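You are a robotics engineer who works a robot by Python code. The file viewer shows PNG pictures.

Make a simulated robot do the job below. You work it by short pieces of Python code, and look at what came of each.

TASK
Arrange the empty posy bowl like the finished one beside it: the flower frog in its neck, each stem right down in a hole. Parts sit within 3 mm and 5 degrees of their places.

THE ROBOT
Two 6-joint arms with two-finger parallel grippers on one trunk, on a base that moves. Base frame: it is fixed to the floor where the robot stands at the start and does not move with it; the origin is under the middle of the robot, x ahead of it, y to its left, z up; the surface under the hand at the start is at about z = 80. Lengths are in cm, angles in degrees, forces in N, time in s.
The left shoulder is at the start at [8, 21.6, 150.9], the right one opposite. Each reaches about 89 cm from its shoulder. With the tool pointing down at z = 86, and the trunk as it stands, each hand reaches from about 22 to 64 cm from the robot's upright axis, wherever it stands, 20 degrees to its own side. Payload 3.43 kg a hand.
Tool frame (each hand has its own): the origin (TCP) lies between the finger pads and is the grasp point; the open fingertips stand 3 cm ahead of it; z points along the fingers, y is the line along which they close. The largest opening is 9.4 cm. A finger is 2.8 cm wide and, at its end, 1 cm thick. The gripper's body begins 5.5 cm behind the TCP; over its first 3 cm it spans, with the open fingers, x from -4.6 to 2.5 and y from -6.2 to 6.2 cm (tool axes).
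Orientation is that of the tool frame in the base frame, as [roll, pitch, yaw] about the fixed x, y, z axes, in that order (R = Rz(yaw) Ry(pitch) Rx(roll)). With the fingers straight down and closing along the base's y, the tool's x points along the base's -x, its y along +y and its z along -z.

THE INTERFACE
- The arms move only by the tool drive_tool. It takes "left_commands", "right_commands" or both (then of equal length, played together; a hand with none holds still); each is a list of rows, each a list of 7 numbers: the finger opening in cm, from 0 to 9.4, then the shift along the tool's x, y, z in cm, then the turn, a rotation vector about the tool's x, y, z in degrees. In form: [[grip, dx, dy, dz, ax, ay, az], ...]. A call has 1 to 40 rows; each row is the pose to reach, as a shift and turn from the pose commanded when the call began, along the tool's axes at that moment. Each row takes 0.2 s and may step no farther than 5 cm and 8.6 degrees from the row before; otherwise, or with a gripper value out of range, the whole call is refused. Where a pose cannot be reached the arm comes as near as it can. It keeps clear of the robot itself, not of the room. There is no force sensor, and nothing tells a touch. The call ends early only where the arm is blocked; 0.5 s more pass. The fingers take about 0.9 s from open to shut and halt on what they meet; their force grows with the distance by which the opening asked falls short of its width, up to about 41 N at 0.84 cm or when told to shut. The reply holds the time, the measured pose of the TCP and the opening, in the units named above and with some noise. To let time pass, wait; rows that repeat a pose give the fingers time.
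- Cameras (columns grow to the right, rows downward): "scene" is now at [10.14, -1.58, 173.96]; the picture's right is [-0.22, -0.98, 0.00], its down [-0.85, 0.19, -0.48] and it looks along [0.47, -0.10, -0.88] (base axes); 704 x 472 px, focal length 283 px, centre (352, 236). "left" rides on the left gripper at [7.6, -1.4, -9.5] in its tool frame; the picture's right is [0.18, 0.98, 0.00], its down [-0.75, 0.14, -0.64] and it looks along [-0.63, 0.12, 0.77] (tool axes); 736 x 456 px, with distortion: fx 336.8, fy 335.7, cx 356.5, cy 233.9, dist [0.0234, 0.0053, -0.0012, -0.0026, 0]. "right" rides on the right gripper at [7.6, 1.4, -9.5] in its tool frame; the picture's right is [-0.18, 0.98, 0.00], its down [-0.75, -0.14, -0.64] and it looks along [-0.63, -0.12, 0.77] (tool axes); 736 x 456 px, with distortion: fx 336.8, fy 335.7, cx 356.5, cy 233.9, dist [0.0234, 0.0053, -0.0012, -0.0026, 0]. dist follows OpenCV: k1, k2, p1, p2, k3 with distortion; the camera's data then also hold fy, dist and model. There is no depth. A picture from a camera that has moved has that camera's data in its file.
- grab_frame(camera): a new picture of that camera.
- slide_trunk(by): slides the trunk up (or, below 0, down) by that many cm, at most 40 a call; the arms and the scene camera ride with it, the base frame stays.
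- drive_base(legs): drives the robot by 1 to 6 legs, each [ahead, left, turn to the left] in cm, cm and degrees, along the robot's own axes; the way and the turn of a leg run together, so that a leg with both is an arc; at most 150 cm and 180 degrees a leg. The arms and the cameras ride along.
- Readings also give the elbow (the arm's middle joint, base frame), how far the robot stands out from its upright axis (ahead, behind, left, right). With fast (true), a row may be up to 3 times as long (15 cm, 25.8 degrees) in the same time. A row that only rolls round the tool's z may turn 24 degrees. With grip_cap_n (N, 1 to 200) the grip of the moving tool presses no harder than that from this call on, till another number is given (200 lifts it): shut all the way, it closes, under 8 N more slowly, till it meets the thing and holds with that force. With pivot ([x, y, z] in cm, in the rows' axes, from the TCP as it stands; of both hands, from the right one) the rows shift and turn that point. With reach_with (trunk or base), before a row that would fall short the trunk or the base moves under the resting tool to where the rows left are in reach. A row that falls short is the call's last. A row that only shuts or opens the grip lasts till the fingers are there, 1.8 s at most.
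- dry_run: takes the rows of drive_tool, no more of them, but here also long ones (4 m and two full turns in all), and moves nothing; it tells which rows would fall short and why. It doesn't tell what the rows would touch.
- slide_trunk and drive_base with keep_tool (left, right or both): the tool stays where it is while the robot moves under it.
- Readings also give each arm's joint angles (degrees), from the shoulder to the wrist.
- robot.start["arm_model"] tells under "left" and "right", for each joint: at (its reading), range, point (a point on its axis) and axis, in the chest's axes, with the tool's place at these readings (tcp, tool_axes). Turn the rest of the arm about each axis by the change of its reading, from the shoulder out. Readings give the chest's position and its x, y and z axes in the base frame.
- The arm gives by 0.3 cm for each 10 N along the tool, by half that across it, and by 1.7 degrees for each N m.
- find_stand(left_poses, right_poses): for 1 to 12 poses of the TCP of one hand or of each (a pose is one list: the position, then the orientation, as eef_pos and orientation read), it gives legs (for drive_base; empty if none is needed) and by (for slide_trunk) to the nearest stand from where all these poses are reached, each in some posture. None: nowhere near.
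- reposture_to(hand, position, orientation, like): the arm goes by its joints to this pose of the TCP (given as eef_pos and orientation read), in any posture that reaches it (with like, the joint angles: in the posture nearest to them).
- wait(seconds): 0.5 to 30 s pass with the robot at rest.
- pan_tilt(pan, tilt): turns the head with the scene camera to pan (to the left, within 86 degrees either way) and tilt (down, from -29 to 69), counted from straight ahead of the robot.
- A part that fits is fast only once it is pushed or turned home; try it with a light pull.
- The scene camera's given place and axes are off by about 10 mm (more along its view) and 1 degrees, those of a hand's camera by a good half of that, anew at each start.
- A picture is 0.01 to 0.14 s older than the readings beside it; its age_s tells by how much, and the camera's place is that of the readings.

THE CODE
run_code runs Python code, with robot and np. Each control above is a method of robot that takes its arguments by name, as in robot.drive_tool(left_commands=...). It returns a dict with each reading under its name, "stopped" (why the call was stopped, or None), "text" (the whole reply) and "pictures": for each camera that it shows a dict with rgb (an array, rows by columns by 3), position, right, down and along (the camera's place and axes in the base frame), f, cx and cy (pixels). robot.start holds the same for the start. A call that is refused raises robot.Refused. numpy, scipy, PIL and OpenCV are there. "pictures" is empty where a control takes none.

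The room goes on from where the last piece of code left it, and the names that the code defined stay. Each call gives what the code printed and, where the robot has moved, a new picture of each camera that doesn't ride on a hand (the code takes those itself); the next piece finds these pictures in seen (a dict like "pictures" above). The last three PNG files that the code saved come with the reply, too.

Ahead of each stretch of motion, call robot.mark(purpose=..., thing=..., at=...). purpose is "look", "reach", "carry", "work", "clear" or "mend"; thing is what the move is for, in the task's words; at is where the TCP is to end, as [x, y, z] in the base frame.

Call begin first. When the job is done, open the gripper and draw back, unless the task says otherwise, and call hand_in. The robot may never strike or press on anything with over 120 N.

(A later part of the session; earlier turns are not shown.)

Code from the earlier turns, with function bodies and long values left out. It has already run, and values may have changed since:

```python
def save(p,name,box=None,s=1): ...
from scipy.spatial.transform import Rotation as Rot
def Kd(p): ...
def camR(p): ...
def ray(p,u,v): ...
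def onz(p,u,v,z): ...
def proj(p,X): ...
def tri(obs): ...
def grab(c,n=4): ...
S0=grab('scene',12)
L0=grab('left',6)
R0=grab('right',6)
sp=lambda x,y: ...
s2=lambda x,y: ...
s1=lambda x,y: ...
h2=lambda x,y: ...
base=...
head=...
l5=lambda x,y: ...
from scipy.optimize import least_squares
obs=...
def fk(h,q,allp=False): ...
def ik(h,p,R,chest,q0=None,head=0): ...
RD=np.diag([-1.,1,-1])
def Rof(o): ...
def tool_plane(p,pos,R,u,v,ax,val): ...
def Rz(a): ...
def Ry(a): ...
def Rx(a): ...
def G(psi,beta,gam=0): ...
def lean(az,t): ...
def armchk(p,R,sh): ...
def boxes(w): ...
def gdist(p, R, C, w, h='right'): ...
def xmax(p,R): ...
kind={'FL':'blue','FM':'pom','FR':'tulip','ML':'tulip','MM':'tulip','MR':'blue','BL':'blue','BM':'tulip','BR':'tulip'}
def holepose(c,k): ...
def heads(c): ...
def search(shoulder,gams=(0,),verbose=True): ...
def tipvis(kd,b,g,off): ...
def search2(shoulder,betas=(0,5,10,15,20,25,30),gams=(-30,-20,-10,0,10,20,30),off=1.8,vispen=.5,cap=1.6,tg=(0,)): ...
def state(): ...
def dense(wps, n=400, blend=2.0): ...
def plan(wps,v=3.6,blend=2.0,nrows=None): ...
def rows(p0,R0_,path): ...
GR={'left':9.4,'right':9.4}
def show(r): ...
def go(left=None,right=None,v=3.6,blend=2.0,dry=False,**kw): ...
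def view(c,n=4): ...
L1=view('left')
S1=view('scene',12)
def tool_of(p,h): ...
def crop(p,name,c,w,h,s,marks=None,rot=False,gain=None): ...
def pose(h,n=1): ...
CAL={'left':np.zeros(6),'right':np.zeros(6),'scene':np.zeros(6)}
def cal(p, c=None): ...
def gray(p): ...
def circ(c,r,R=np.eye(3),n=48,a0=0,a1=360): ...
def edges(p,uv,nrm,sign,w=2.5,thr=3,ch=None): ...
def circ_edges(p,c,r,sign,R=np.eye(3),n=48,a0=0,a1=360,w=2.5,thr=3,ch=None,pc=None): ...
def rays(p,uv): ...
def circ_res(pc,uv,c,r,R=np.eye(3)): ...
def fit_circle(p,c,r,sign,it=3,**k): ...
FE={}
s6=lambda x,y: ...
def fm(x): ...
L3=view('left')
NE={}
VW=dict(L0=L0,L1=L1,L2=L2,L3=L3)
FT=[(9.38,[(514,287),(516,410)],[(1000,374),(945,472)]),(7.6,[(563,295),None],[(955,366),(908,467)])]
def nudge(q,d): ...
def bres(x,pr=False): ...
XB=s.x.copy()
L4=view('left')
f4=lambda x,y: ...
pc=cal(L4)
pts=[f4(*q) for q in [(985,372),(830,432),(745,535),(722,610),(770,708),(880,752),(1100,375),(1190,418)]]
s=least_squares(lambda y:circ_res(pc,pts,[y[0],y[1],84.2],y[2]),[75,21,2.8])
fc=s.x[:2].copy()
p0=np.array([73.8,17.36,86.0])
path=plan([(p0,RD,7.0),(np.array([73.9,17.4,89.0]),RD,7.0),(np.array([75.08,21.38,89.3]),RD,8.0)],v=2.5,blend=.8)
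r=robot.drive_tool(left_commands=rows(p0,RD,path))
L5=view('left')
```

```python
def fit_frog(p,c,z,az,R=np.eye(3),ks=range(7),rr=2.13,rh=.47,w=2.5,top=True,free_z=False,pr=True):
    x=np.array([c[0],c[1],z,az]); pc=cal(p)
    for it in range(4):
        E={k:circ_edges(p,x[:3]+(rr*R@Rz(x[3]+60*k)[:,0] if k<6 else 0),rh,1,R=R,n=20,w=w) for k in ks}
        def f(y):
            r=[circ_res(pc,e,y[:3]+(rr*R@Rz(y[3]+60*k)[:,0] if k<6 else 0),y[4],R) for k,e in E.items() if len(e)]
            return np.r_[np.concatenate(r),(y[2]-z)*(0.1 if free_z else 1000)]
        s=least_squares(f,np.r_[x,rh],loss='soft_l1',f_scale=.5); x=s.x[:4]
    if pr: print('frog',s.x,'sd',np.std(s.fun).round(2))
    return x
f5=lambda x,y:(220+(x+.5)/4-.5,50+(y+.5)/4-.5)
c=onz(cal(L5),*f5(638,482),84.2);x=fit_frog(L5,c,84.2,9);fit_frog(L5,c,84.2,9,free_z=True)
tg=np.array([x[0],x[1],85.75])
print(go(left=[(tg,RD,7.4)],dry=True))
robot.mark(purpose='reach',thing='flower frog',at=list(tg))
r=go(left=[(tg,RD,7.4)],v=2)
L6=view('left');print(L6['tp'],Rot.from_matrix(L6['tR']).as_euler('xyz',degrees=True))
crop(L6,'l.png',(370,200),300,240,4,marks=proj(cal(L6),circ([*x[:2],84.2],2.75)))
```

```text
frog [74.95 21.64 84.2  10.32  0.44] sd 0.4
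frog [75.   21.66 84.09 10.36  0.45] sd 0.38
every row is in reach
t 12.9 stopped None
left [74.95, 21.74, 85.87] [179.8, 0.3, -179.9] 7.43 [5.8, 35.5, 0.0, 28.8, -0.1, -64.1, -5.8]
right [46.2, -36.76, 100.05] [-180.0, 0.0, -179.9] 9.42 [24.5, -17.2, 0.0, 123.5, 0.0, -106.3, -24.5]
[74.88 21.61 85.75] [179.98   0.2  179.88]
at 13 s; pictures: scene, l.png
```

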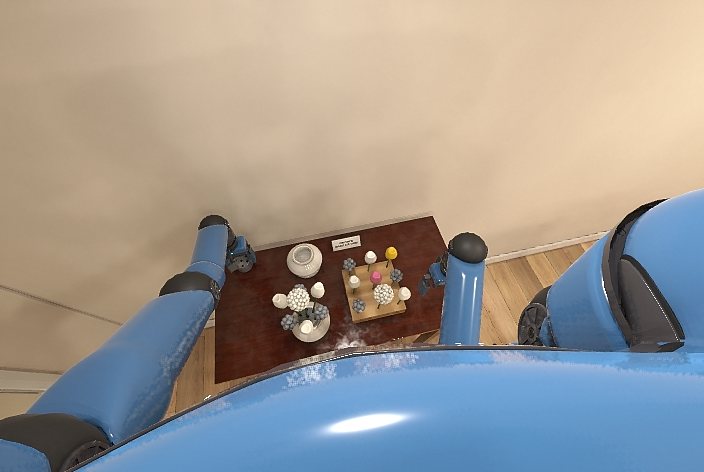

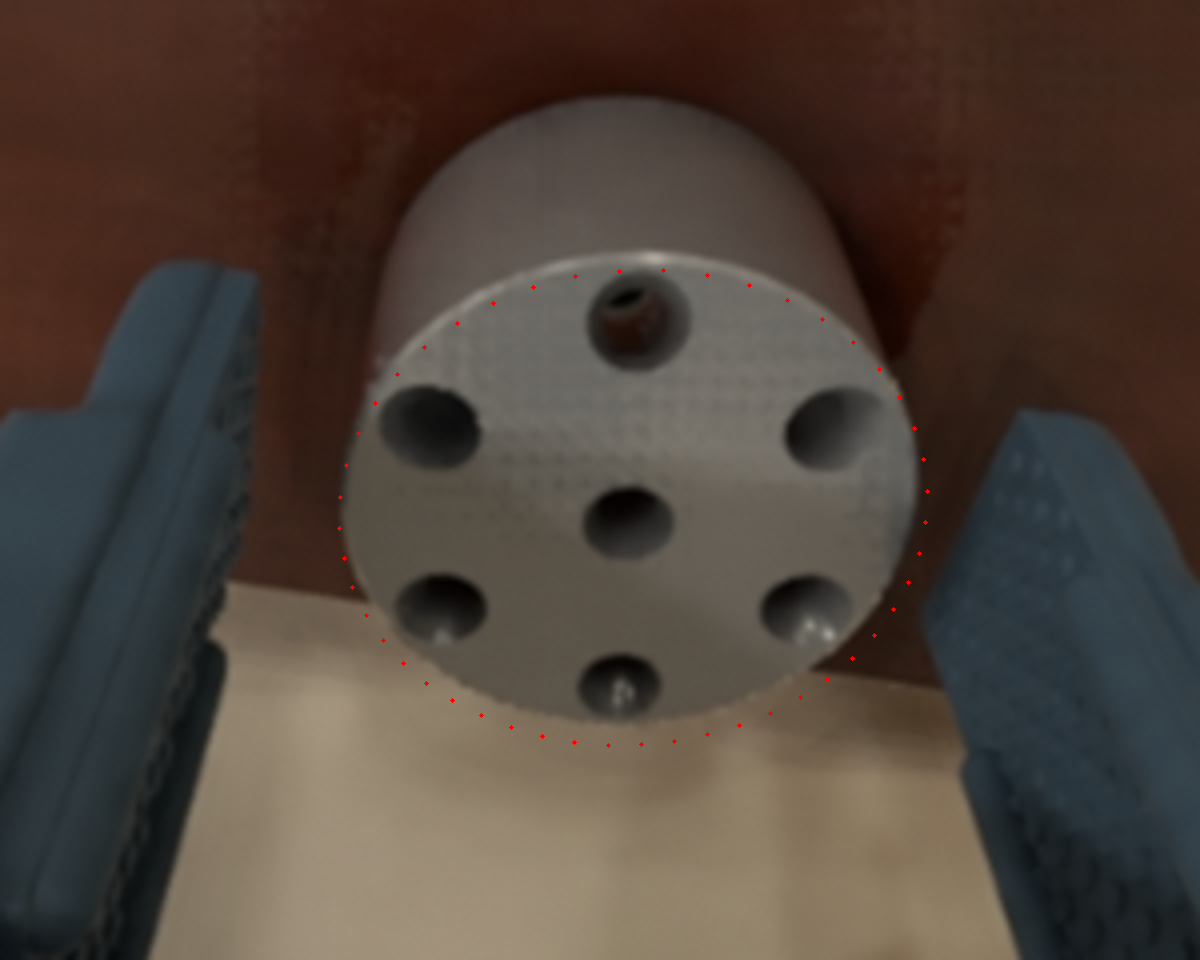

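```python
VW.update(L5=L5,L6=L6)
for nm,p,uv in(('L5',L5,f5(638,482)),('L6',L6,f4(628,522))):
    c=onz(cal(p),*uv,84.0);x=fit_frog(p,c,84.0,10.3,free_z=True,w=3)
    FE[nm,'top']=circ_edges(p,x[:3],2.78,0,w=3,thr=5)
    for k in range(7): FE[nm,k]=circ_edges(p,x[:3]+(2.13*Rz(x[3]+60*k)[:,0] if k<6 else 0),.46,1,n=20,w=3,thr=5)
def bres(x,pr=False):
    c=x[:6]; rf,rr,az,rh=x[9:13]; nc=x[13:16]; rn=x[16]; r=[]; b=x[18:21]; nu=x[24:].reshape(-1,6)
    pc={k:nudge(cal(v,c),nu[i]) for i,(k,v) in enumerate(VW.items())}
    for (nm,k),e in FE.items():
        fc,a=(x[6:9],az) if nm<'L5' else (np.r_[x[21:23],x[8]],x[23])
        if len(e)==0: continue
        if k=='top': r.append(circ_res(pc[nm],e,fc,rf)-b[0])
        else: r.append((circ_res(pc[nm],e,fc+(rr*Rz(a+60*k)[:,0] if k<6 else 0),rh)-b[1])*.4)
    for nm,e in NE.items(): r.append(circ_res(pc[nm],e,nc,rn)-b[2])
    r=np.concatenate(r)*.5/.3
    fr=[]
    for (w,a,bb),p in zip(FT,(L0,L3)):
        q=cal(p,c)
        A=tool_plane(q,p['tp'],p['tR'],*h2(*a[0]),2,x[17]);Bq=tool_plane(q,p['tp'],p['tR'],*h2(*bb[0]),2,x[17]);C=tool_plane(q,p['tp'],p['tR'],*h2(*bb[1]),2,x[17])
        fr+=[(A[1]+Bq[1])/.1,(Bq[1]-A[1]-w)/.15,(Bq[0]+C[0])/.2,(A[0]-Bq[0])/.15]
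    return np.r_[r,c[:3]/.5,c[3:]/.4,fr,(x[17]-2.95)/.07,b/[.2,.6,.3],(nu/[.04,.04,.04,.06,.06,.06]).ravel()]
x0=np.r_[XB[:21],74.95,21.64,10.3,np.zeros(6*len(VW))]
s=least_squares(bres,x0,loss='soft_l1');print(s.x[:24],np.std(s.fun));print(s.x[24:].reshape(-1,6))
print(np.sqrt(np.diag(np.linalg.inv(s.jac.T@s.jac)))[:24])
pc=cal(L6,s.x[:6])
pts=[f4(*q) for q in [(622,95),(520,118),(440,175),(720,112),(800,175)]]
t=least_squares(lambda y:circ_res(pc,pts,[*s.x[21:23],y[0]],s.x[9]),[80]);print('bottom',t.x,t.fun)
```

```text
frog [75.01 21.66 84.09 10.36  0.45] sd 0.41
frog [74.94 21.61 83.96 10.32  0.45] sd 0.55
[-0.8  -0.44  0.91  0.22  0.14 -0.14 73.95 17.39 83.65  2.78  2.16  9.01  0.48 70.32 -0.17 87.71  3.07  2.94  0.34 -0.71 -0.34 75.11 21.68 10.47] 0.43463610492735205
[[ 0.04 -0.02 -0.   -0.11 -0.04  0.01]
 [-0.03  0.03  0.    0.05  0.02  0.  ]
 [-0.03  0.02  0.01  0.04  0.02 -0.  ]
 [ 0.03 -0.02 -0.09 -0.01  0.01 -0.01]
 [-0.02 -0.02 -0.01 -0.01  0.01 -0.  ]
 [ 0.02  0.02  0.1   0.01 -0.03  0.  ]]
[0.06 0.08 0.19 0.14 0.2  0.29 0.15 0.07 0.22 0.04 0.02 0.39 0.01 0.19 0.1  0.23 0.04 0.07 0.24 0.14 0.39 0.14 0.06 0.38]
bottom [79.61] [ 0.1  -0.33 -0.49  0.71 -0.18]
at 13 s; pictures: none, as the robot has not moved
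```

```python
CAL['left']=s.x[:6].copy(); XB=s.x.copy()
robot.mark(purpose='reach',thing='flower frog',at=[75.0,21.65,85.45])
r=robot.drive_tool(left_commands=[[6.6,-.1,0,.3,0,0,0],[0,-.1,0,.3,0,0,0],[0,-.1,0,.3,0,0,0]]);GR['left']=0;show(r)
L7=view('left');print(L7['tp'])
x=fit_frog(L7,XB[21:23],83.7,10.3,free_z=True,w=3,rr=2.16)
crop(L7,'l.png',(370,200),300,240,4,marks=proj(cal(L7),circ(x[:3],2.78)))
```

```text
t 14.6 stopped None
left [75.08, 21.71, 85.67] [179.8, 0.2, -179.9] 5.49 [5.8, 37.1, 0.0, 25.1, 0.0, -62.0, -5.9]
right [46.18, -36.77, 100.05] [-180.0, 0.0, -179.9] 9.42 [24.5, -17.2, 0.0, 123.5, 0.0, -106.3, -24.5]
[75.01 21.79 85.52]
frog [75.19 21.81 83.64 10.38  0.45] sd 0.72
at 15 s; pictures: scene, l.png
```

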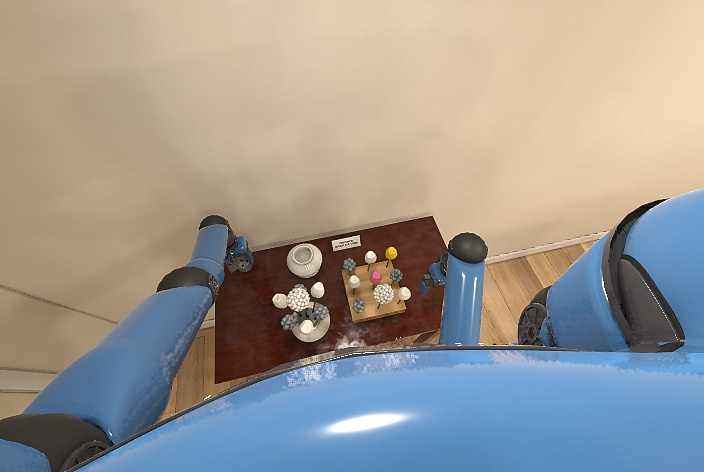

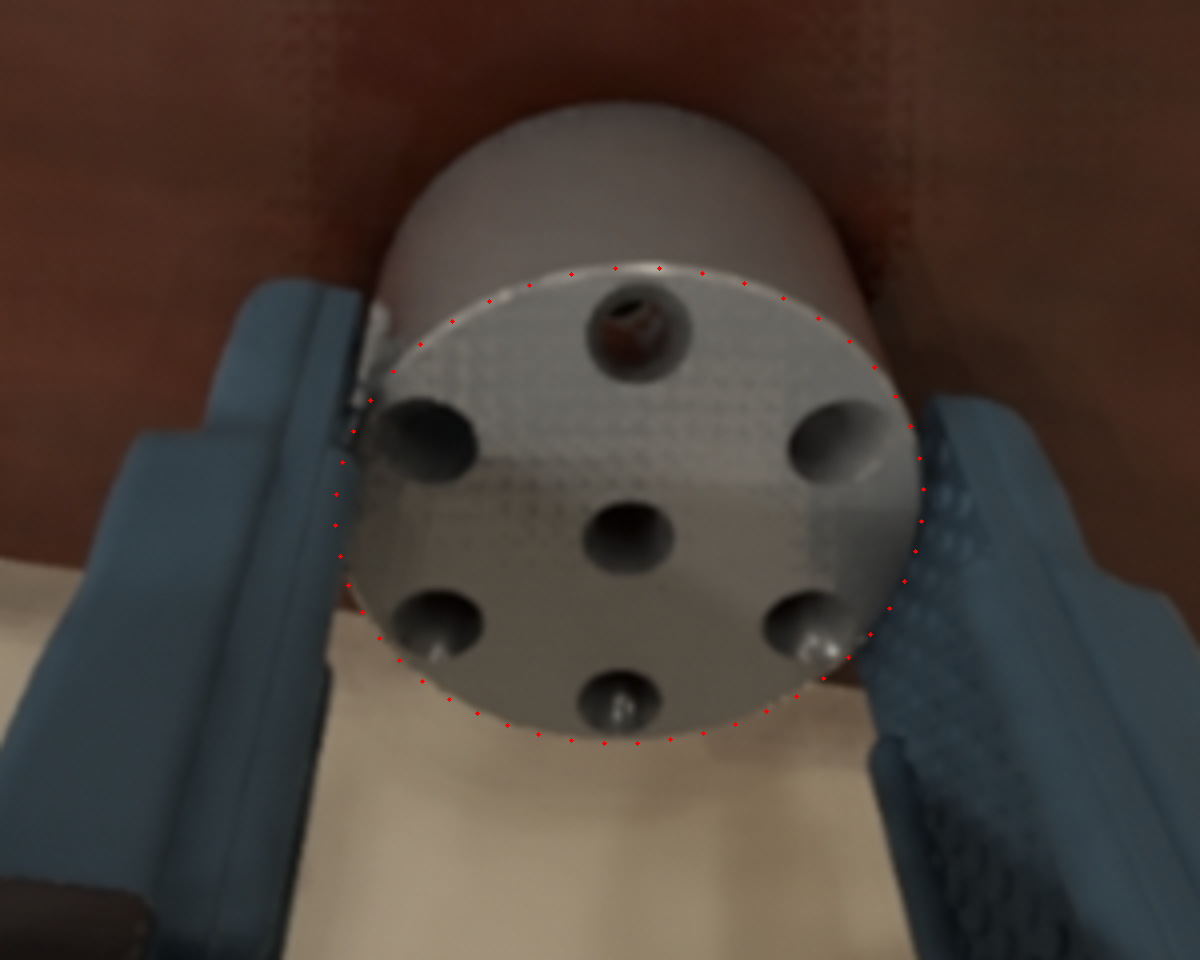

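```python
robot.mark(purpose='carry',thing='flower frog',at=[70.15,-.15,91.3])
r=go(left=[(np.array([74.6,20.8,93.]),Rz(-1)@RD,0),(np.array([72.8,14,97.5]),Rz(-3.5)@RD,0),(np.array([71,6.5,97.5]),Rz(-5.9)@RD,0)],v=3.6,blend=3)
L8=view('left');print(L8['tp'],Rot.from_matrix(L8['tR']).as_euler('xyz',degrees=True))
crop(L8,'l.png',(320,140),400,280,3,marks=proj(cal(L8),circ(XB[13:16],3.07)))
```

```text
t 16.9 stopped None
left [71.08, 6.32, 97.65] [179.8, -0.2, 174.5] 5.49 [-12.3, 20.6, 0.0, 75.7, -0.2, -96.5, 6.7]
right [46.21, -36.75, 100.05] [-180.0, 0.0, -179.9] 9.42 [24.5, -17.2, 0.0, 123.5, 0.0, -106.3, -24.5]
[71.05  6.36 97.61] [179.85  -0.09 174.53]
at 17 s; pictures: scene, l.png
```

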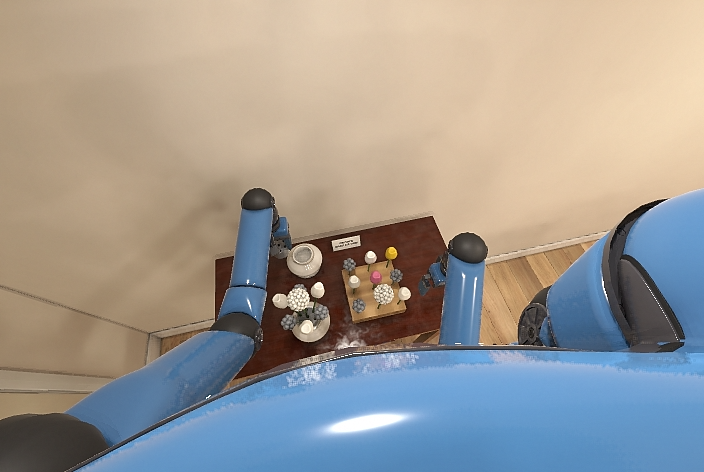

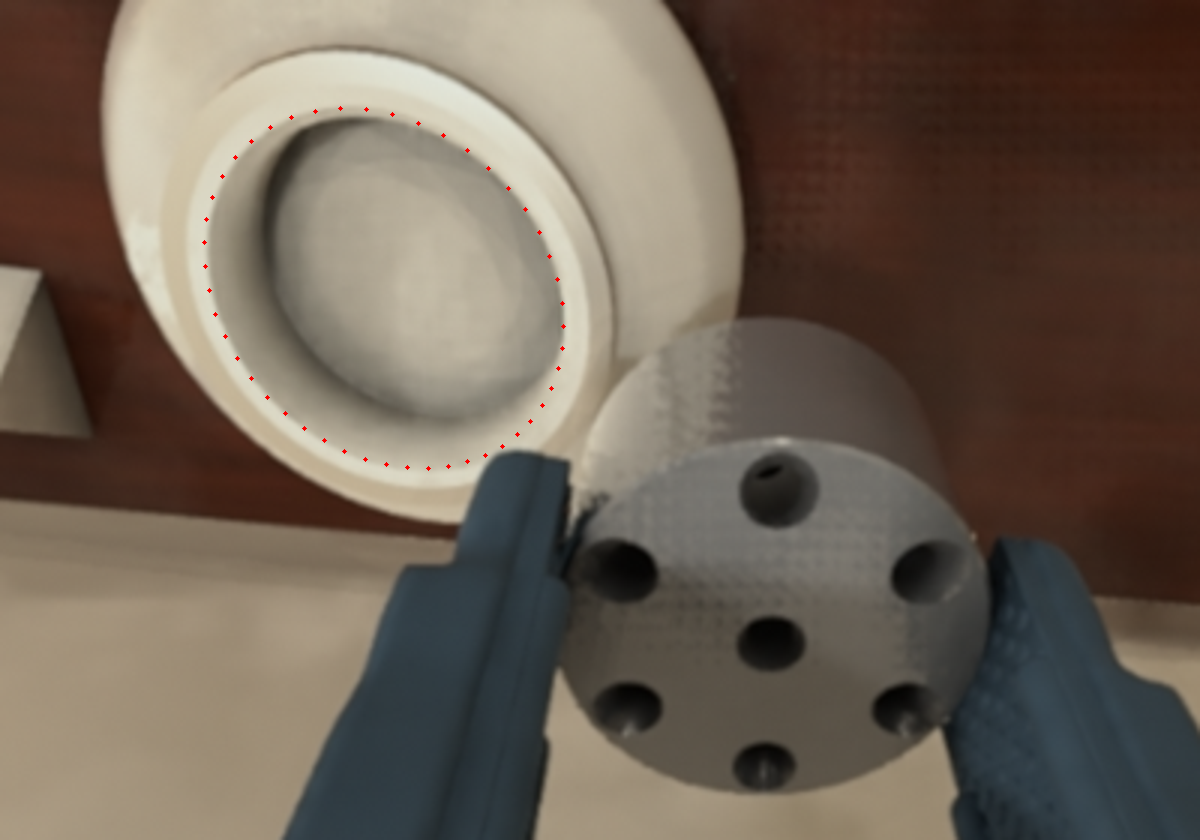

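```python
VW.update(L8=L8)
x,e,sd=fit_circle(L8,XB[13:16],3.05,1,w=2.5,thr=5);print(x,len(e),sd);NE['L8']=e
s=least_squares(bres,np.r_[XB,np.zeros(6)],loss='soft_l1');print(s.x[:24],np.std(s.fun));print(s.x[24:].reshape(-1,6))
CAL['left']=s.x[:6].copy(); XB=s.x.copy(); NC=XB[13:16].copy()
f8=lambda x,y:(120+(x+.5)/3-.5,(y+.5)/3-.5)
pc=cal(L8)
pts=[f8(*q) for q in [(295,142),(268,200),(268,260),(295,335),(350,392),(410,417),(470,418),(510,402)]]
t=least_squares(lambda y:circ_res(pc,pts,[*NC[:2],y[0]],y[1]),[85,3]);print('floor',t.x,t.fun)
pts=[f8(*q) for q in [(225,85),(340,46),(470,85),(570,190),(610,300),(430,520),(300,465),(200,350)]]
t=least_squares(lambda y:circ_res(pc,pts,[*NC[:2],y[0]],y[1]),[88,4]);print('rim outer',t.x,t.fun)
for p in (L7,L8):
    c=p['tp']+p['tR']@[-.18,0,1.88]
    x=fit_frog(p,c,c[2],10.3 if p is L7 else 4.9,free_z=True,w=3,rr=2.16,R=np.eye(3));print('in hand',p['tR'].T@(x[:3]-p['tp']))
FH=p['tR'].T@(x[:3]-p['tp']);FAZ=x[3]
# scene camera against left camera
S2=view('scene',8)
shared=[('frog0',XB[6:9],[(S0,sp(224,254)),(S1,s6(229,350))]),('neck',NC,[(S0,s1(348,188)),(S1,s6(523,305))])]
for n,X,ob in shared:
    print(n,[(proj(S,X)[0]-uv) for S,uv in ob])
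fa=crop(S2,'s.png',(300,262),180,70,8)
fb=crop(S2,'s2.png',(376,282),90,95,11)
fc_=crop(S2,'s3.png',(304,310),72,72,14,gain=.8)
```

```text
[70.37 -0.13  3.07] 39 0.4306636910182522
[-0.8  -0.43  0.93  0.23  0.18 -0.28 73.97 17.39 83.64  2.78  2.16  9.16  0.48 70.36 -0.13 87.79  3.08  2.94  0.34 -0.71 -0.47 75.13 21.68 10.62] 0.4451078697603047
[[ 0.05 -0.02 -0.01 -0.1  -0.04  0.01]
 [-0.03  0.03  0.01  0.05  0.02  0.01]
 [-0.03  0.03  0.01  0.04  0.02  0.  ]
 [ 0.03 -0.02 -0.09 -0.01  0.01 -0.01]
 [-0.02 -0.02 -0.01 -0.01  0.01 -0.  ]
 [ 0.02  0.02  0.11  0.01 -0.03  0.  ]
 [-0.01 -0.01 -0.01 -0.01  0.01 -0.  ]]
floor [86.04  2.76] [ 0.13 -1.25 -1.91 -0.73  0.42  0.69  1.18  1.47]
rim outer [87.74  3.89] [-1.    0.06  0.61 -0.3   0.03  4.98 -0.78 -3.54]
frog [75.21 21.81 83.64 10.53  0.45] sd 0.72
in hand [-0.19  0.03  1.88]
frog [71.25  6.38 95.72  5.08  0.45] sd 0.78
in hand [-0.2   0.03  1.89]
frog0 [array([ 2.28, -3.7 ]), array([ 1.64, -4.17])]
neck [array([ 3.21, -3.51]), array([ 2.09, -2.56])]
at 17 s; pictures: s.png, s2.png, s3.png
```

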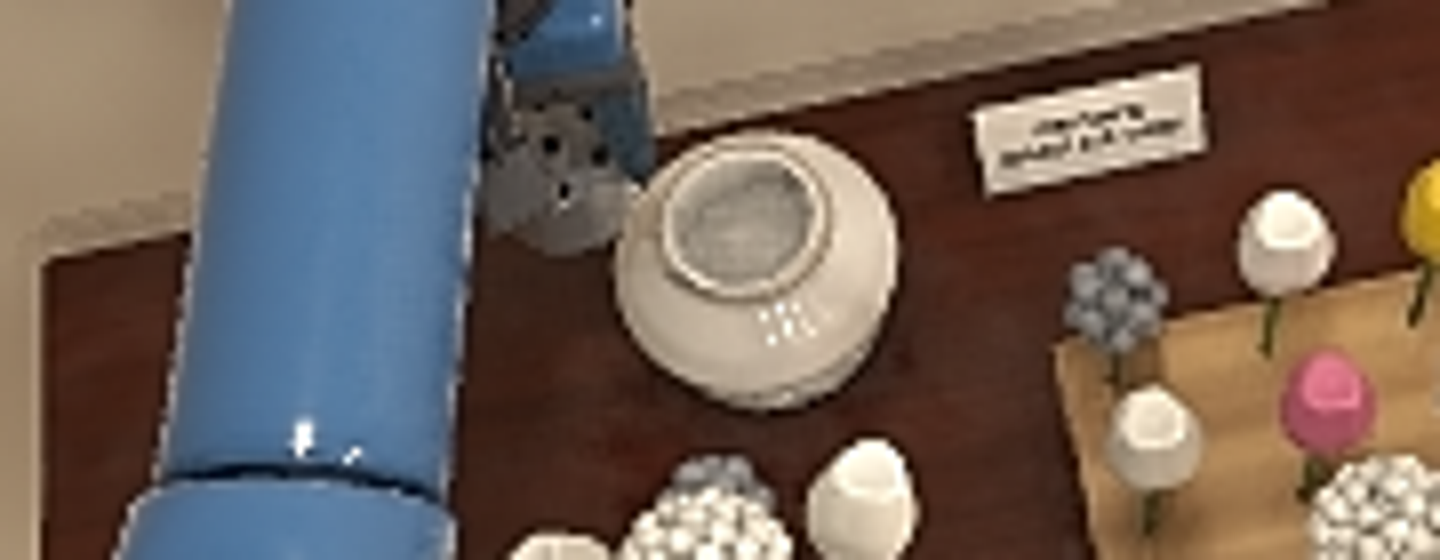

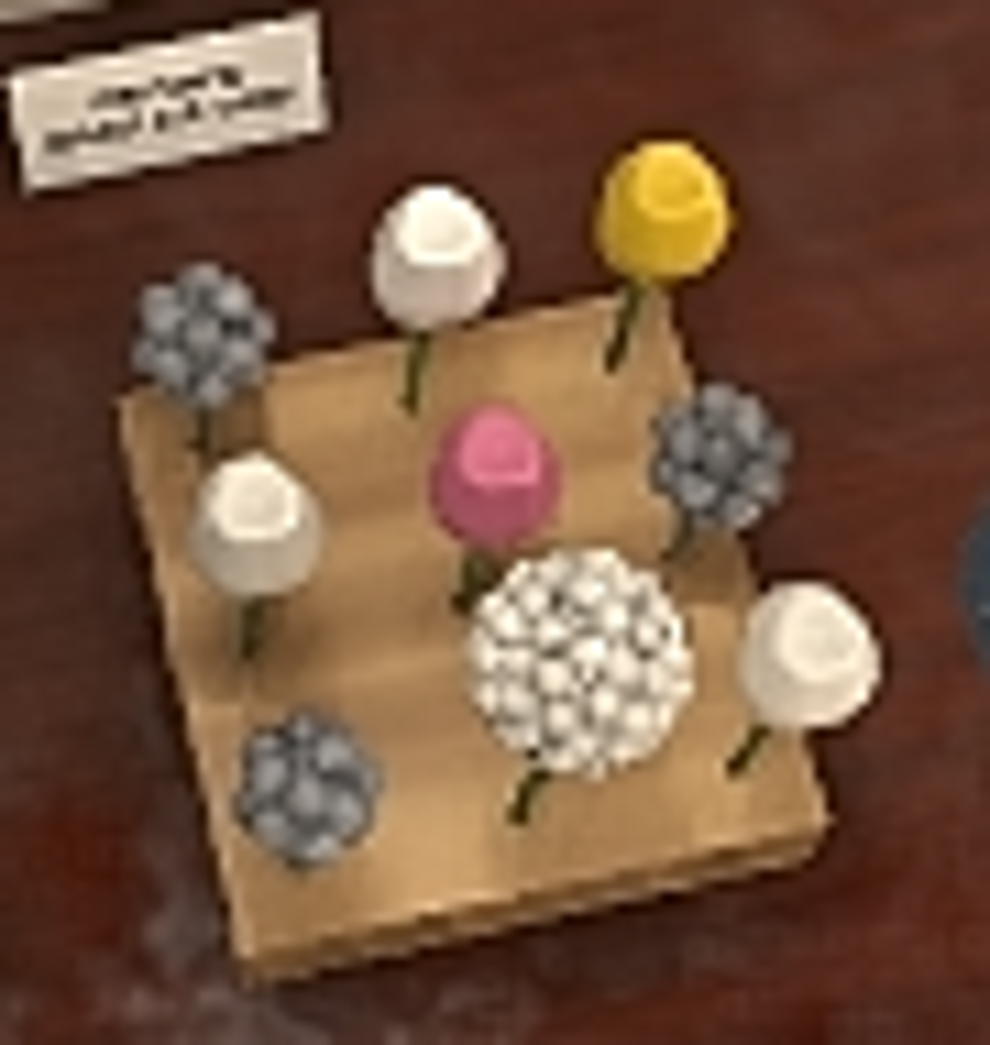

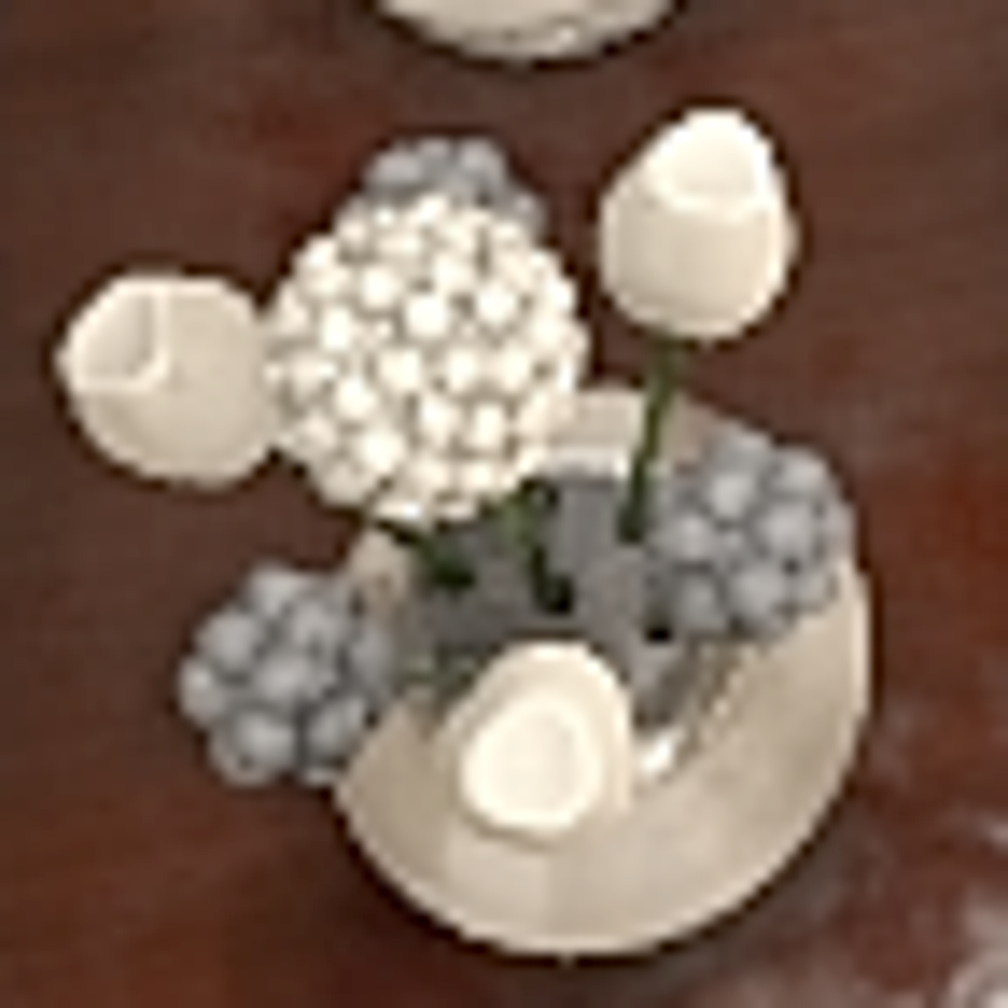

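```python
gi={'F':-1,'M':0,'B':1};gj={'L':1,'M':0,'R':-1}
OBg=[(S2,k,fb(*v)) for k,v in dict(FM=(517,818),FR=(735,768),ML=(246,655),MM=(462,607),BL=(203,443),BM=(410,407),BR=(612,367)).items()]
OBg+=[(S0,k,s2(*v)) for k,v in base.items() if k!='BL']
OBg+=[(R0,k,h2(*v)) for k,v in dict(FR=(992,177),FM=(1190,142),FL=(1408,102),ML=(1324,290),BL=(1262,425)).items()]
OBc=[(S2,(1,1,0),fb(120,402)),(S2,(-1,1,0),fb(243,960)),(S2,(-1,-1,0),fb(828,820)),(S0,(1,1,0),s2(105,385)),(S0,(-1,-1,0),s2(703,712)),(S0,(1,-1,0),s2(563,300)),(S0,(-1,-1,1),s2(690,756)),(S0,(-1,1,1),s2(215,857)),
     (R0,(-1,-1,0),h2(932,118)),(R0,(-1,-1,1),h2(908,97)),(R0,(1,-1,0),h2(918,497))]
free={'cTL':[(S2,fb(8,75)),(S0,s2(10,128)),(L0,h2(243,215)),(L1,h2(32,218))],'cTR':[(S2,fb(318,10)),(S0,s2(272,88)),(L0,h2(20,170))],
 'cBL':[(S2,fb(28,190)),(S0,s2(28,240)),(L0,h2(268,152)),(L1,h2(80,137)),(L8,f8(41,270))],'cBR':[(S2,fb(330,127)),(S0,s2(283,197)),(L0,h2(62,107))],
 'tBL':[(S2,fa(42,262)),(L0,h2(908,373)),(L1,h2(932,417))]}
known=[(XB[6:9],S0,sp(224,254)),(XB[6:9],S1,s6(229,350)),(NC,S0,s1(348,188)),(NC,S2,fa(743,219)),(L8['tp']+L8['tR']@FH,S2,fa(551,144))]
o2=[('pom',None,(426,360)),('tulip',180,(543,740)),('tulip',60,(171,376)),('tulip',-60,(697,228)),('blue',120,(285,676)),('blue',-120,(748,537)),('blue',0,(445,240))]
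oh2=[(None,(556,597)),(60,(453,574)),(-60,(631,527)),(-120,(660,632)),(0,(536,495))]
hd2=dict(FL=(307,790),FM=(580,662),FR=(810,656),ML=(256,527),MM=(495,476),MR=(720,456),BL=(203,335),BM=(436,260),BR=(664,213))
fn=list(free)
def gres(x,pr=False):
    cs,cr=x[:6],x[6:12]; gc=x[12:15]; d,yaw,hw,hh=x[15:19]; cx,cy,zt,tl,az,lb,lt,lp,dl=x[19:28]; F=x[28:].reshape(-1,3)
    C=lambda p: cal(p,{'scene':cs,'right':cr,'left':CAL['left']}[p['cam']])
    pcs={id(p):C(p) for p in (S0,S1,S2,R0,L0,L1,L8)}; pj=lambda p,X:proj(pcs[id(p)],X)[0]
    out={}; gp=lambda k:gc+Rz(yaw)@[gi[k[0]]*d,gj[k[1]]*d,0]
    out['grid']=[(pj(p,gp(k))-uv)/.6 for p,k,uv in OBg]
    out['corner']=[(pj(p,gc+Rz(yaw)@[a*hw,b*hw,-c*hh])-uv)/.9 for p,(a,b,c),uv in OBc]
    out['free']=[(pj(p,F[i])-uv)/.6 for i,n in enumerate(fn) for p,uv in free[n]]
    out['known']=[(pj(p,X)-uv)/.35 for X,p,uv in known]
    LL=dict(blue=lb,tulip=lt,pom=lp); o=[]
    for S,f,ob in((S0,s1,obs),(S2,fc_,o2)):
        for k,a,uv in ob:
            X=np.array([cx,cy,zt+LL[k]+dl]) if a is None else np.array([cx,cy,zt])+2.16*Rz(a+az)[:,0]+(LL[k]+dl)*lean(a+az,tl)[:,2]
            o.append((pj(S,X)-f(*uv))/.5)
    for a,uv in oh2: o.append((pj(S2,np.array([cx,cy,zt])+(0 if a is None else 2.16*Rz(a+az)[:,0]))-fc_(*uv))/.5)
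    out['posy']=o
    out['heads']=[(pj(S,gp(k)+[0,0,LL[kind[k]]])-f(*v))/.8 for S,f,hd in((S0,s2,head),(S2,fb,hd2)) for k,v in hd.items()]
    q=C(R0);T=lambda uv:tool_plane(q,R0['tp'],R0['tR'],*h2(*uv),2,2.94)
    A,A2,Bq,B2=T((952,280)),T((947,397)),T((492,358)),T((535,458))
    out['fing']=[np.array([(A[1]+Bq[1])/.1,(A[1]-Bq[1]-9.42)/.15,(Bq[0]+B2[0])/.2,(A[0]+A2[0])/.2,(A[0]-Bq[0])/.15])]
    out['prior']=[cs/[.7,.7,1.2,.8,.8,.8],cr/[.5,.5,.6,.4,.4,.4],[(gc[2]-hh-79.62)/.15,(F[4][2]-79.62)/.2,(zt-90)/.4]]
    if pr:
        print(A,A2,Bq,B2)
        for k,v in out.items(): print(k,np.concatenate(v).round(1))
    return np.concatenate([np.concatenate(v) for v in out.values()])
x0=np.r_[np.zeros(12),54.5,-19.6,83,6.7,0,8.8,3.3,48,2,90,20,4.5,8.5,11.2,15.7,0,np.ravel([tri([(cal(p),*uv) for p,uv in free[n]])[0] for n in fn])]
s=least_squares(gres,x0,loss='soft_l1');sd=np.sqrt(np.diag(np.linalg.inv(s.jac.T@s.jac)))
gres(s.x,True)
for n,sl in dict(scene=slice(0,6),right=slice(6,12),stand=slice(12,19),posy=slice(19,28),free=slice(28,None)).items(): print(n,s.x[sl],'\n   +-',sd[sl])
XG=s.x.copy()
```

```text
[1.4  4.73 2.94] [-1.35  4.74  2.94] [ 1.35 -4.71  2.94] [-1.38 -4.76  2.94]
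grid [ 0.8  0.1  0.8  0.4  0.7 -0.6  0.4 -0.3  0.1  0.7  0.2 -0.3  0.6 -0.6  0.5  0.6  0.5  0.7  0.3  0.2  0.3 -0.7  0.1 -0.2  0.6  0.2 -0.1  0.8 -0.
 -0.4  0.1  0.1  0.9  0.  -1.3 -0.4  0.1 -0.7]
corner [ 0.  -0.4  0.  -0.   0.6  0.7  0.4  0.1  0.4  0.5  0.1  0.  -0.2  0.7 -0.3  0.4  0.4  1.8 -0.1  0.1 -0.6  0.6]
free [-0.8  0.3 -0.4  1.2 -2.1  0.3  0.4 -0.1 -0.   0.8  0.1  0.  -0.   0.2 -0.  -0.3 -0.1 -0.4 -2.   1.7  0.  -1.3  0.7 -0.   0.1  0.6 -0.  -0.4 -0.
  0.1  0.1 -0.8 -1.1 -0.3  1.   0.1]
known [-0.6  0.  -0.5 -0.8  1.8 -1.2  1.6  0.2 -0.7  1.2]
posy [-0.4  0.2 -0.1 -0.7  0.4 -0.5  0.2 -0.   0.1 -0.1 -0.9  0.1  0.   0.4 -0.2  1.9  0.9  0.3  0.2 -0.2  0.4  0.4  0.   0.3 -1.3 -1.1  0.1  0.1  0.9
  0.1  0.1 -0.6 -0.7 -1.6 -0.2  0.7]
heads [-0.3  0.4 -0.4 -0.1 -0.7  0.2 -0.2 -0.  -0.5 -0.2 -0.   0.1 -0.5  0.1 -0.7  0.3 -0.3  0.4  0.1 -0.5 -0.5 -1.5 -1.1 -0.3 -0.3 -0.5 -0.3 -0.4 -0.5
 -0.1 -0.1  0.1 -0.4 -0.5 -0.6 -0.4]
fing [ 0.2  0.2 -0.1  0.2  0.3]
prior [-0.6 -0.4 -0.5  0.4  0.9  1.1 -0.4  0.1  0.   2.  -0.2 -0.9  0.2 -0.1 -0.3]
scene [-0.45 -0.29 -0.6   0.32  0.73  0.9 ] 
   +- [0.38 0.46 0.26 0.25 0.21 0.13]
right [-0.2   0.06  0.    0.78 -0.06 -0.36] 
   +- [0.09 0.11 0.19 0.32 0.26 0.23]
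stand [ 54.37 -20.49  83.65   6.66  -1.19   8.86   3.99] 
   +- [0.13 0.08 0.21 0.03 0.24 0.06 0.21]
posy [48.81  1.63 89.89 17.32  3.49  8.71 11.06 15.86  1.12] 
   +- [0.16 0.12 0.36 0.54 0.49 0.24 0.23 0.33 0.32]
free [ 75.35 -10.51  83.86  75.35 -21.28  83.56  73.22 -10.68  79.69  73.15 -21.29  79.22  80.18  32.17  79.59] 
   +- [0.14 0.22 0.26 0.14 0.23 0.28 0.09 0.16 0.23 0.13 0.24 0.31 0.14 0.13 0.2 ]
at 17 s; pictures: none, as the robot has not moved
```

```python
CAL['scene']=XG[:6].copy();CAL['right']=XG[6:12].copy()
Rp=Rz(-7.05)@RD
def tcp_for_frog(ztop): return np.r_[NC[:2],ztop]-Rp@FH
robot.mark(purpose='carry',thing='flower frog',at=list(tcp_for_frog(89.9)))
r=go(left=[(tcp_for_frog(94.9),Rp,0),(tcp_for_frog(92.6),Rp,0)],v=3,blend=1.5)
L9=view('left');print(L9['tp'],Rot.from_matrix(L9['tR']).as_euler('xyz',degrees=True),'frog',L9['tp']+L9['tR']@FH,'bottom',L9['tp']+L9['tR']@(FH+[0,0,4.03]))
x,e,sd=fit_circle(L9,NC,3.89,0,a0=120,a1=240,w=3);print(x,sd)
crop(L9,'l.png',(370,160),300,280,4,marks=np.r_[proj(cal(L9),circ(NC,3.08)),proj(cal(L9),circ(NC,3.89))])
```

```text
t 18.2 stopped None
left [70.1, -0.24, 94.38] [-180.0, 0.1, 172.8] 5.49 [-19.9, 22.4, 0.0, 67.4, 0.0, -89.8, 12.7]
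right [46.23, -36.74, 100.05] [-180.0, 0.0, -179.9] 9.42 [24.5, -17.2, 0.0, 123.5, 0.0, -106.3, -24.5]
[70.07 -0.17 94.31] [-179.91    0.08  172.63] frog [70.28 -0.17 92.42] bottom [70.28 -0.18 88.39]
[70.03 -0.01  3.69] 0.7115518213931717
at 18 s; pictures: scene, l.png
```

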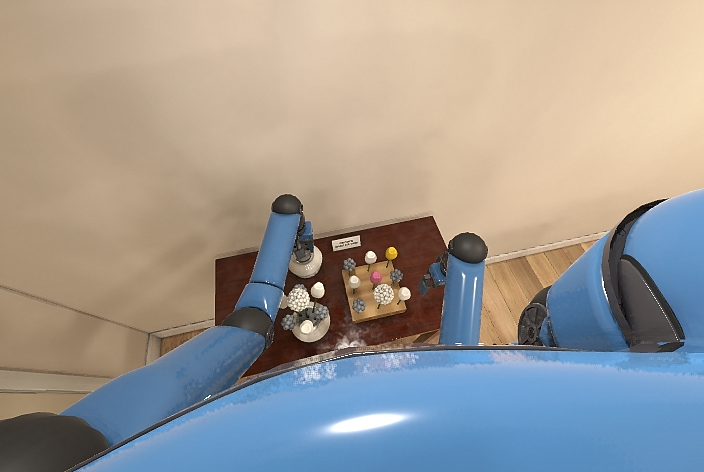

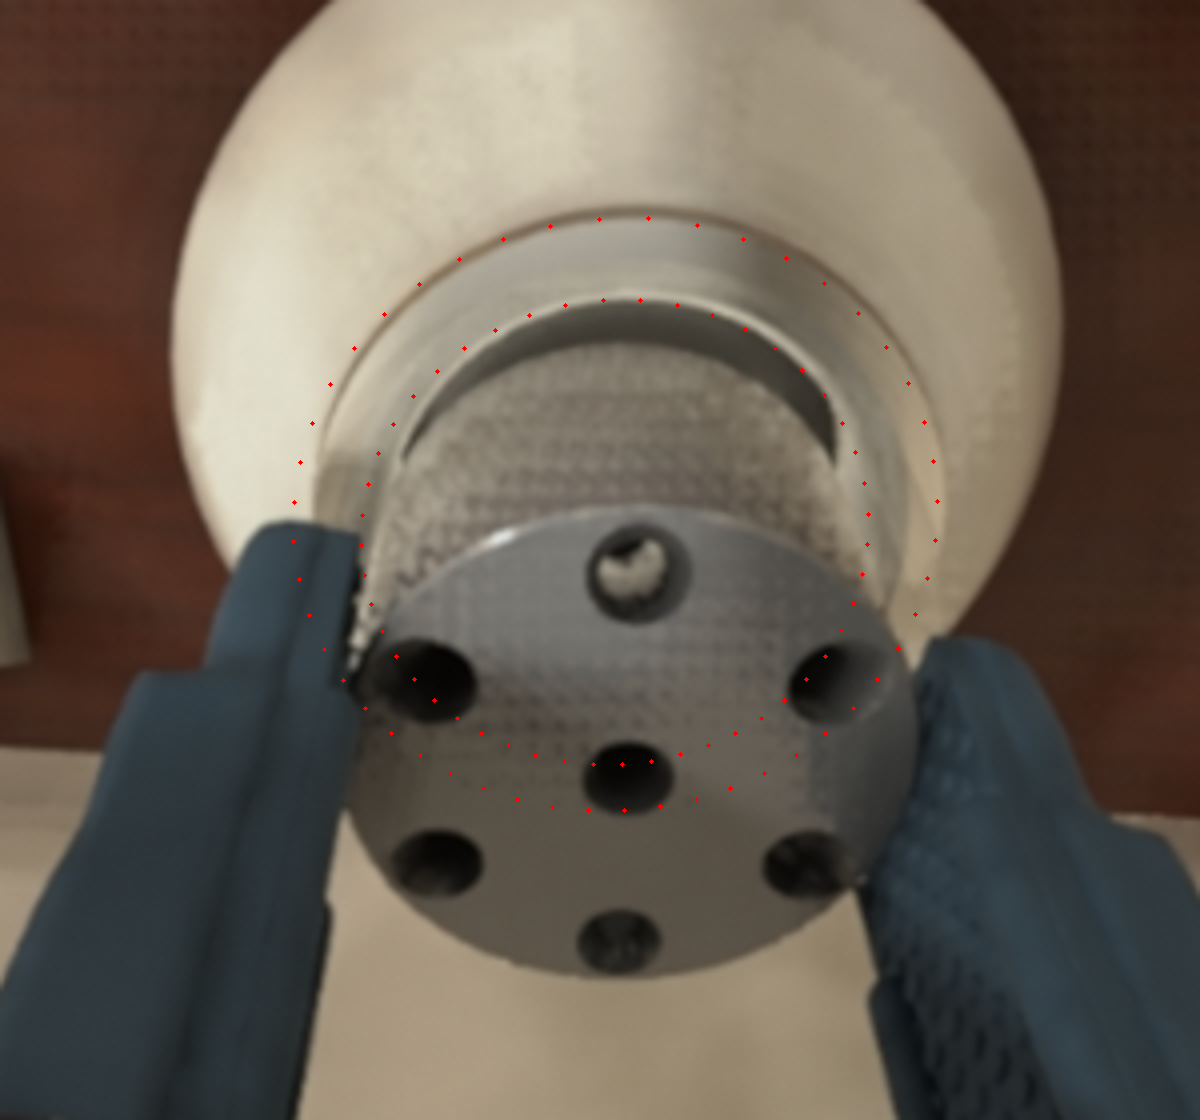

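```python
robot.mark(purpose='carry',thing='flower frog',at=list(tcp_for_frog(89.8)))
r=go(left=[(tcp_for_frog(89.8)+[-.02,.06,0],Rp,0)],v=.9)
L10=view('left');p=L10;print(p['tp'],Rot.from_matrix(p['tR']).as_euler('xyz',degrees=True),'frog',p['tp']+p['tR']@FH)
c=p['tp']+p['tR']@FH;x=fit_frog(p,c,c[2],3.5,free_z=True,w=3,rr=2.16);print('in hand',p['tR'].T@(x[:3]-p['tp']),r['chest position'],r['chest axes'])
crop(p,'l.png',(370,160),300,280,4,marks=np.r_[proj(cal(p),circ(NC,3.08)),proj(cal(p),circ(NC,3.89))])
```

```text
t 19.5 stopped None
left [70.14, -0.02, 91.83] [179.9, -0.1, 172.9] 5.49 [-19.7, 23.4, 0.0, 61.1, 0.0, -84.7, 12.5]
right [46.12, -36.65, 100.01] [-180.0, 0.0, -179.9] 9.42 [24.5, -17.2, 0.0, 123.5, 0.0, -106.3, -24.5]
[70.25 -0.18 91.82] [179.97  -0.14 172.75] frog [70.45 -0.17 89.93]
frog [70.45 -0.18 89.92  3.38  0.45] sd 0.8
in hand [-0.21  0.03  1.91] [15.92, -4.92, 150.78] [[1.0, -0.0008, 0.0002], [0.0008, 1.0, -0.0001], [-0.0002, 0.0001, 1.0]]
at 20 s; pictures: scene, l.png
```

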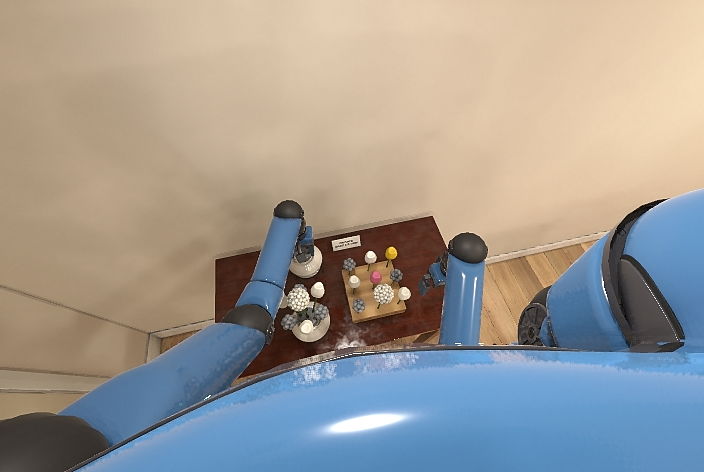

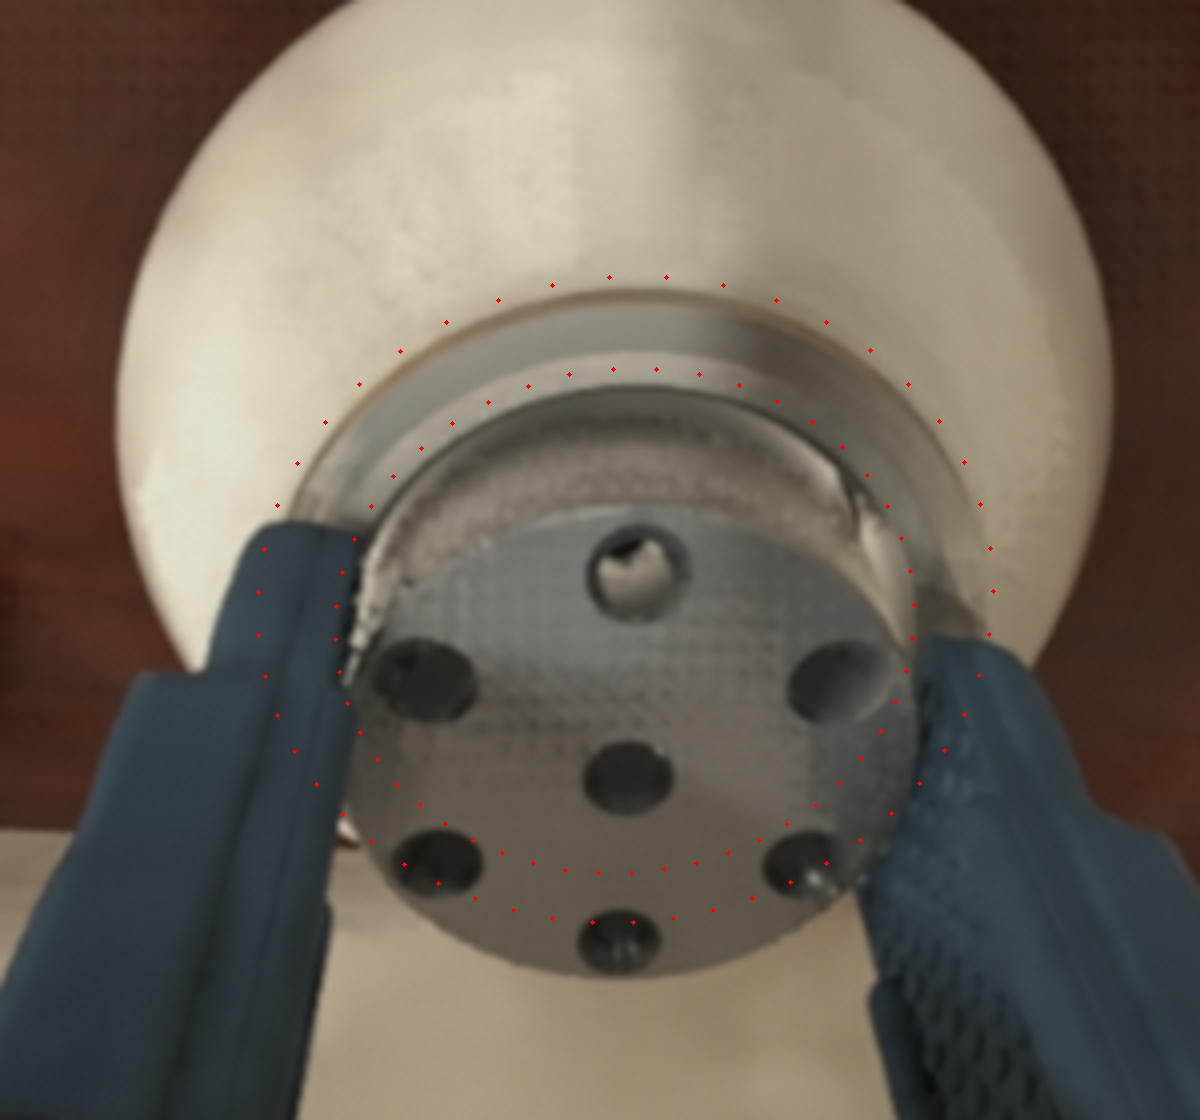

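```python
robot.mark(purpose='work',thing='flower frog',at=list(tcp_for_frog(89.5)))
r=robot.drive_tool(left_commands=[[0,0,0,.2,0,0,0],[0,0,0,.4,0,0,0]]);show(r);print(list(r['pictures']))
L11=view('left');p=L11;print(p['tp'],Rot.from_matrix(p['tR']).as_euler('xyz',degrees=True),'frog',p['tp']+p['tR']@FH)
c=p['tp']+p['tR']@FH;x=fit_frog(p,c,c[2],3.5,free_z=True,w=3,rr=2.16);print('in hand',p['tR'].T@(x[:3]-p['tp']),r['chest position'],r['chest axes'])
crop(p,'l.png',(370,160),300,280,4,marks=np.r_[proj(cal(p),circ(NC,3.08)),proj(cal(p),circ(NC,3.89))])
```

```text
t 20.2 stopped None
left [70.12, -0.02, 91.78] [179.9, 0.1, 172.8] 5.49 [-19.7, 23.5, 0.0, 60.7, -0.1, -84.2, 12.6]
right [45.95, -36.62, 100.07] [-180.0, 0.1, -179.9] 9.42 [24.5, -17.2, 0.0, 123.5, 0.0, -106.3, -24.5]
[]
[69.99 -0.1  91.73] [179.99   0.1  172.78] frog [70.2  -0.09 89.84]
frog [70.19 -0.09 89.84  3.44  0.45] sd 0.78
in hand [-0.2   0.03  1.9 ] [15.73, -4.98, 150.89] [[1.0, -0.0007, 0.0016], [0.0007, 1.0, -0.0002], [-0.0016, 0.0002, 1.0]]
at 20 s; pictures: scene, l.png
```

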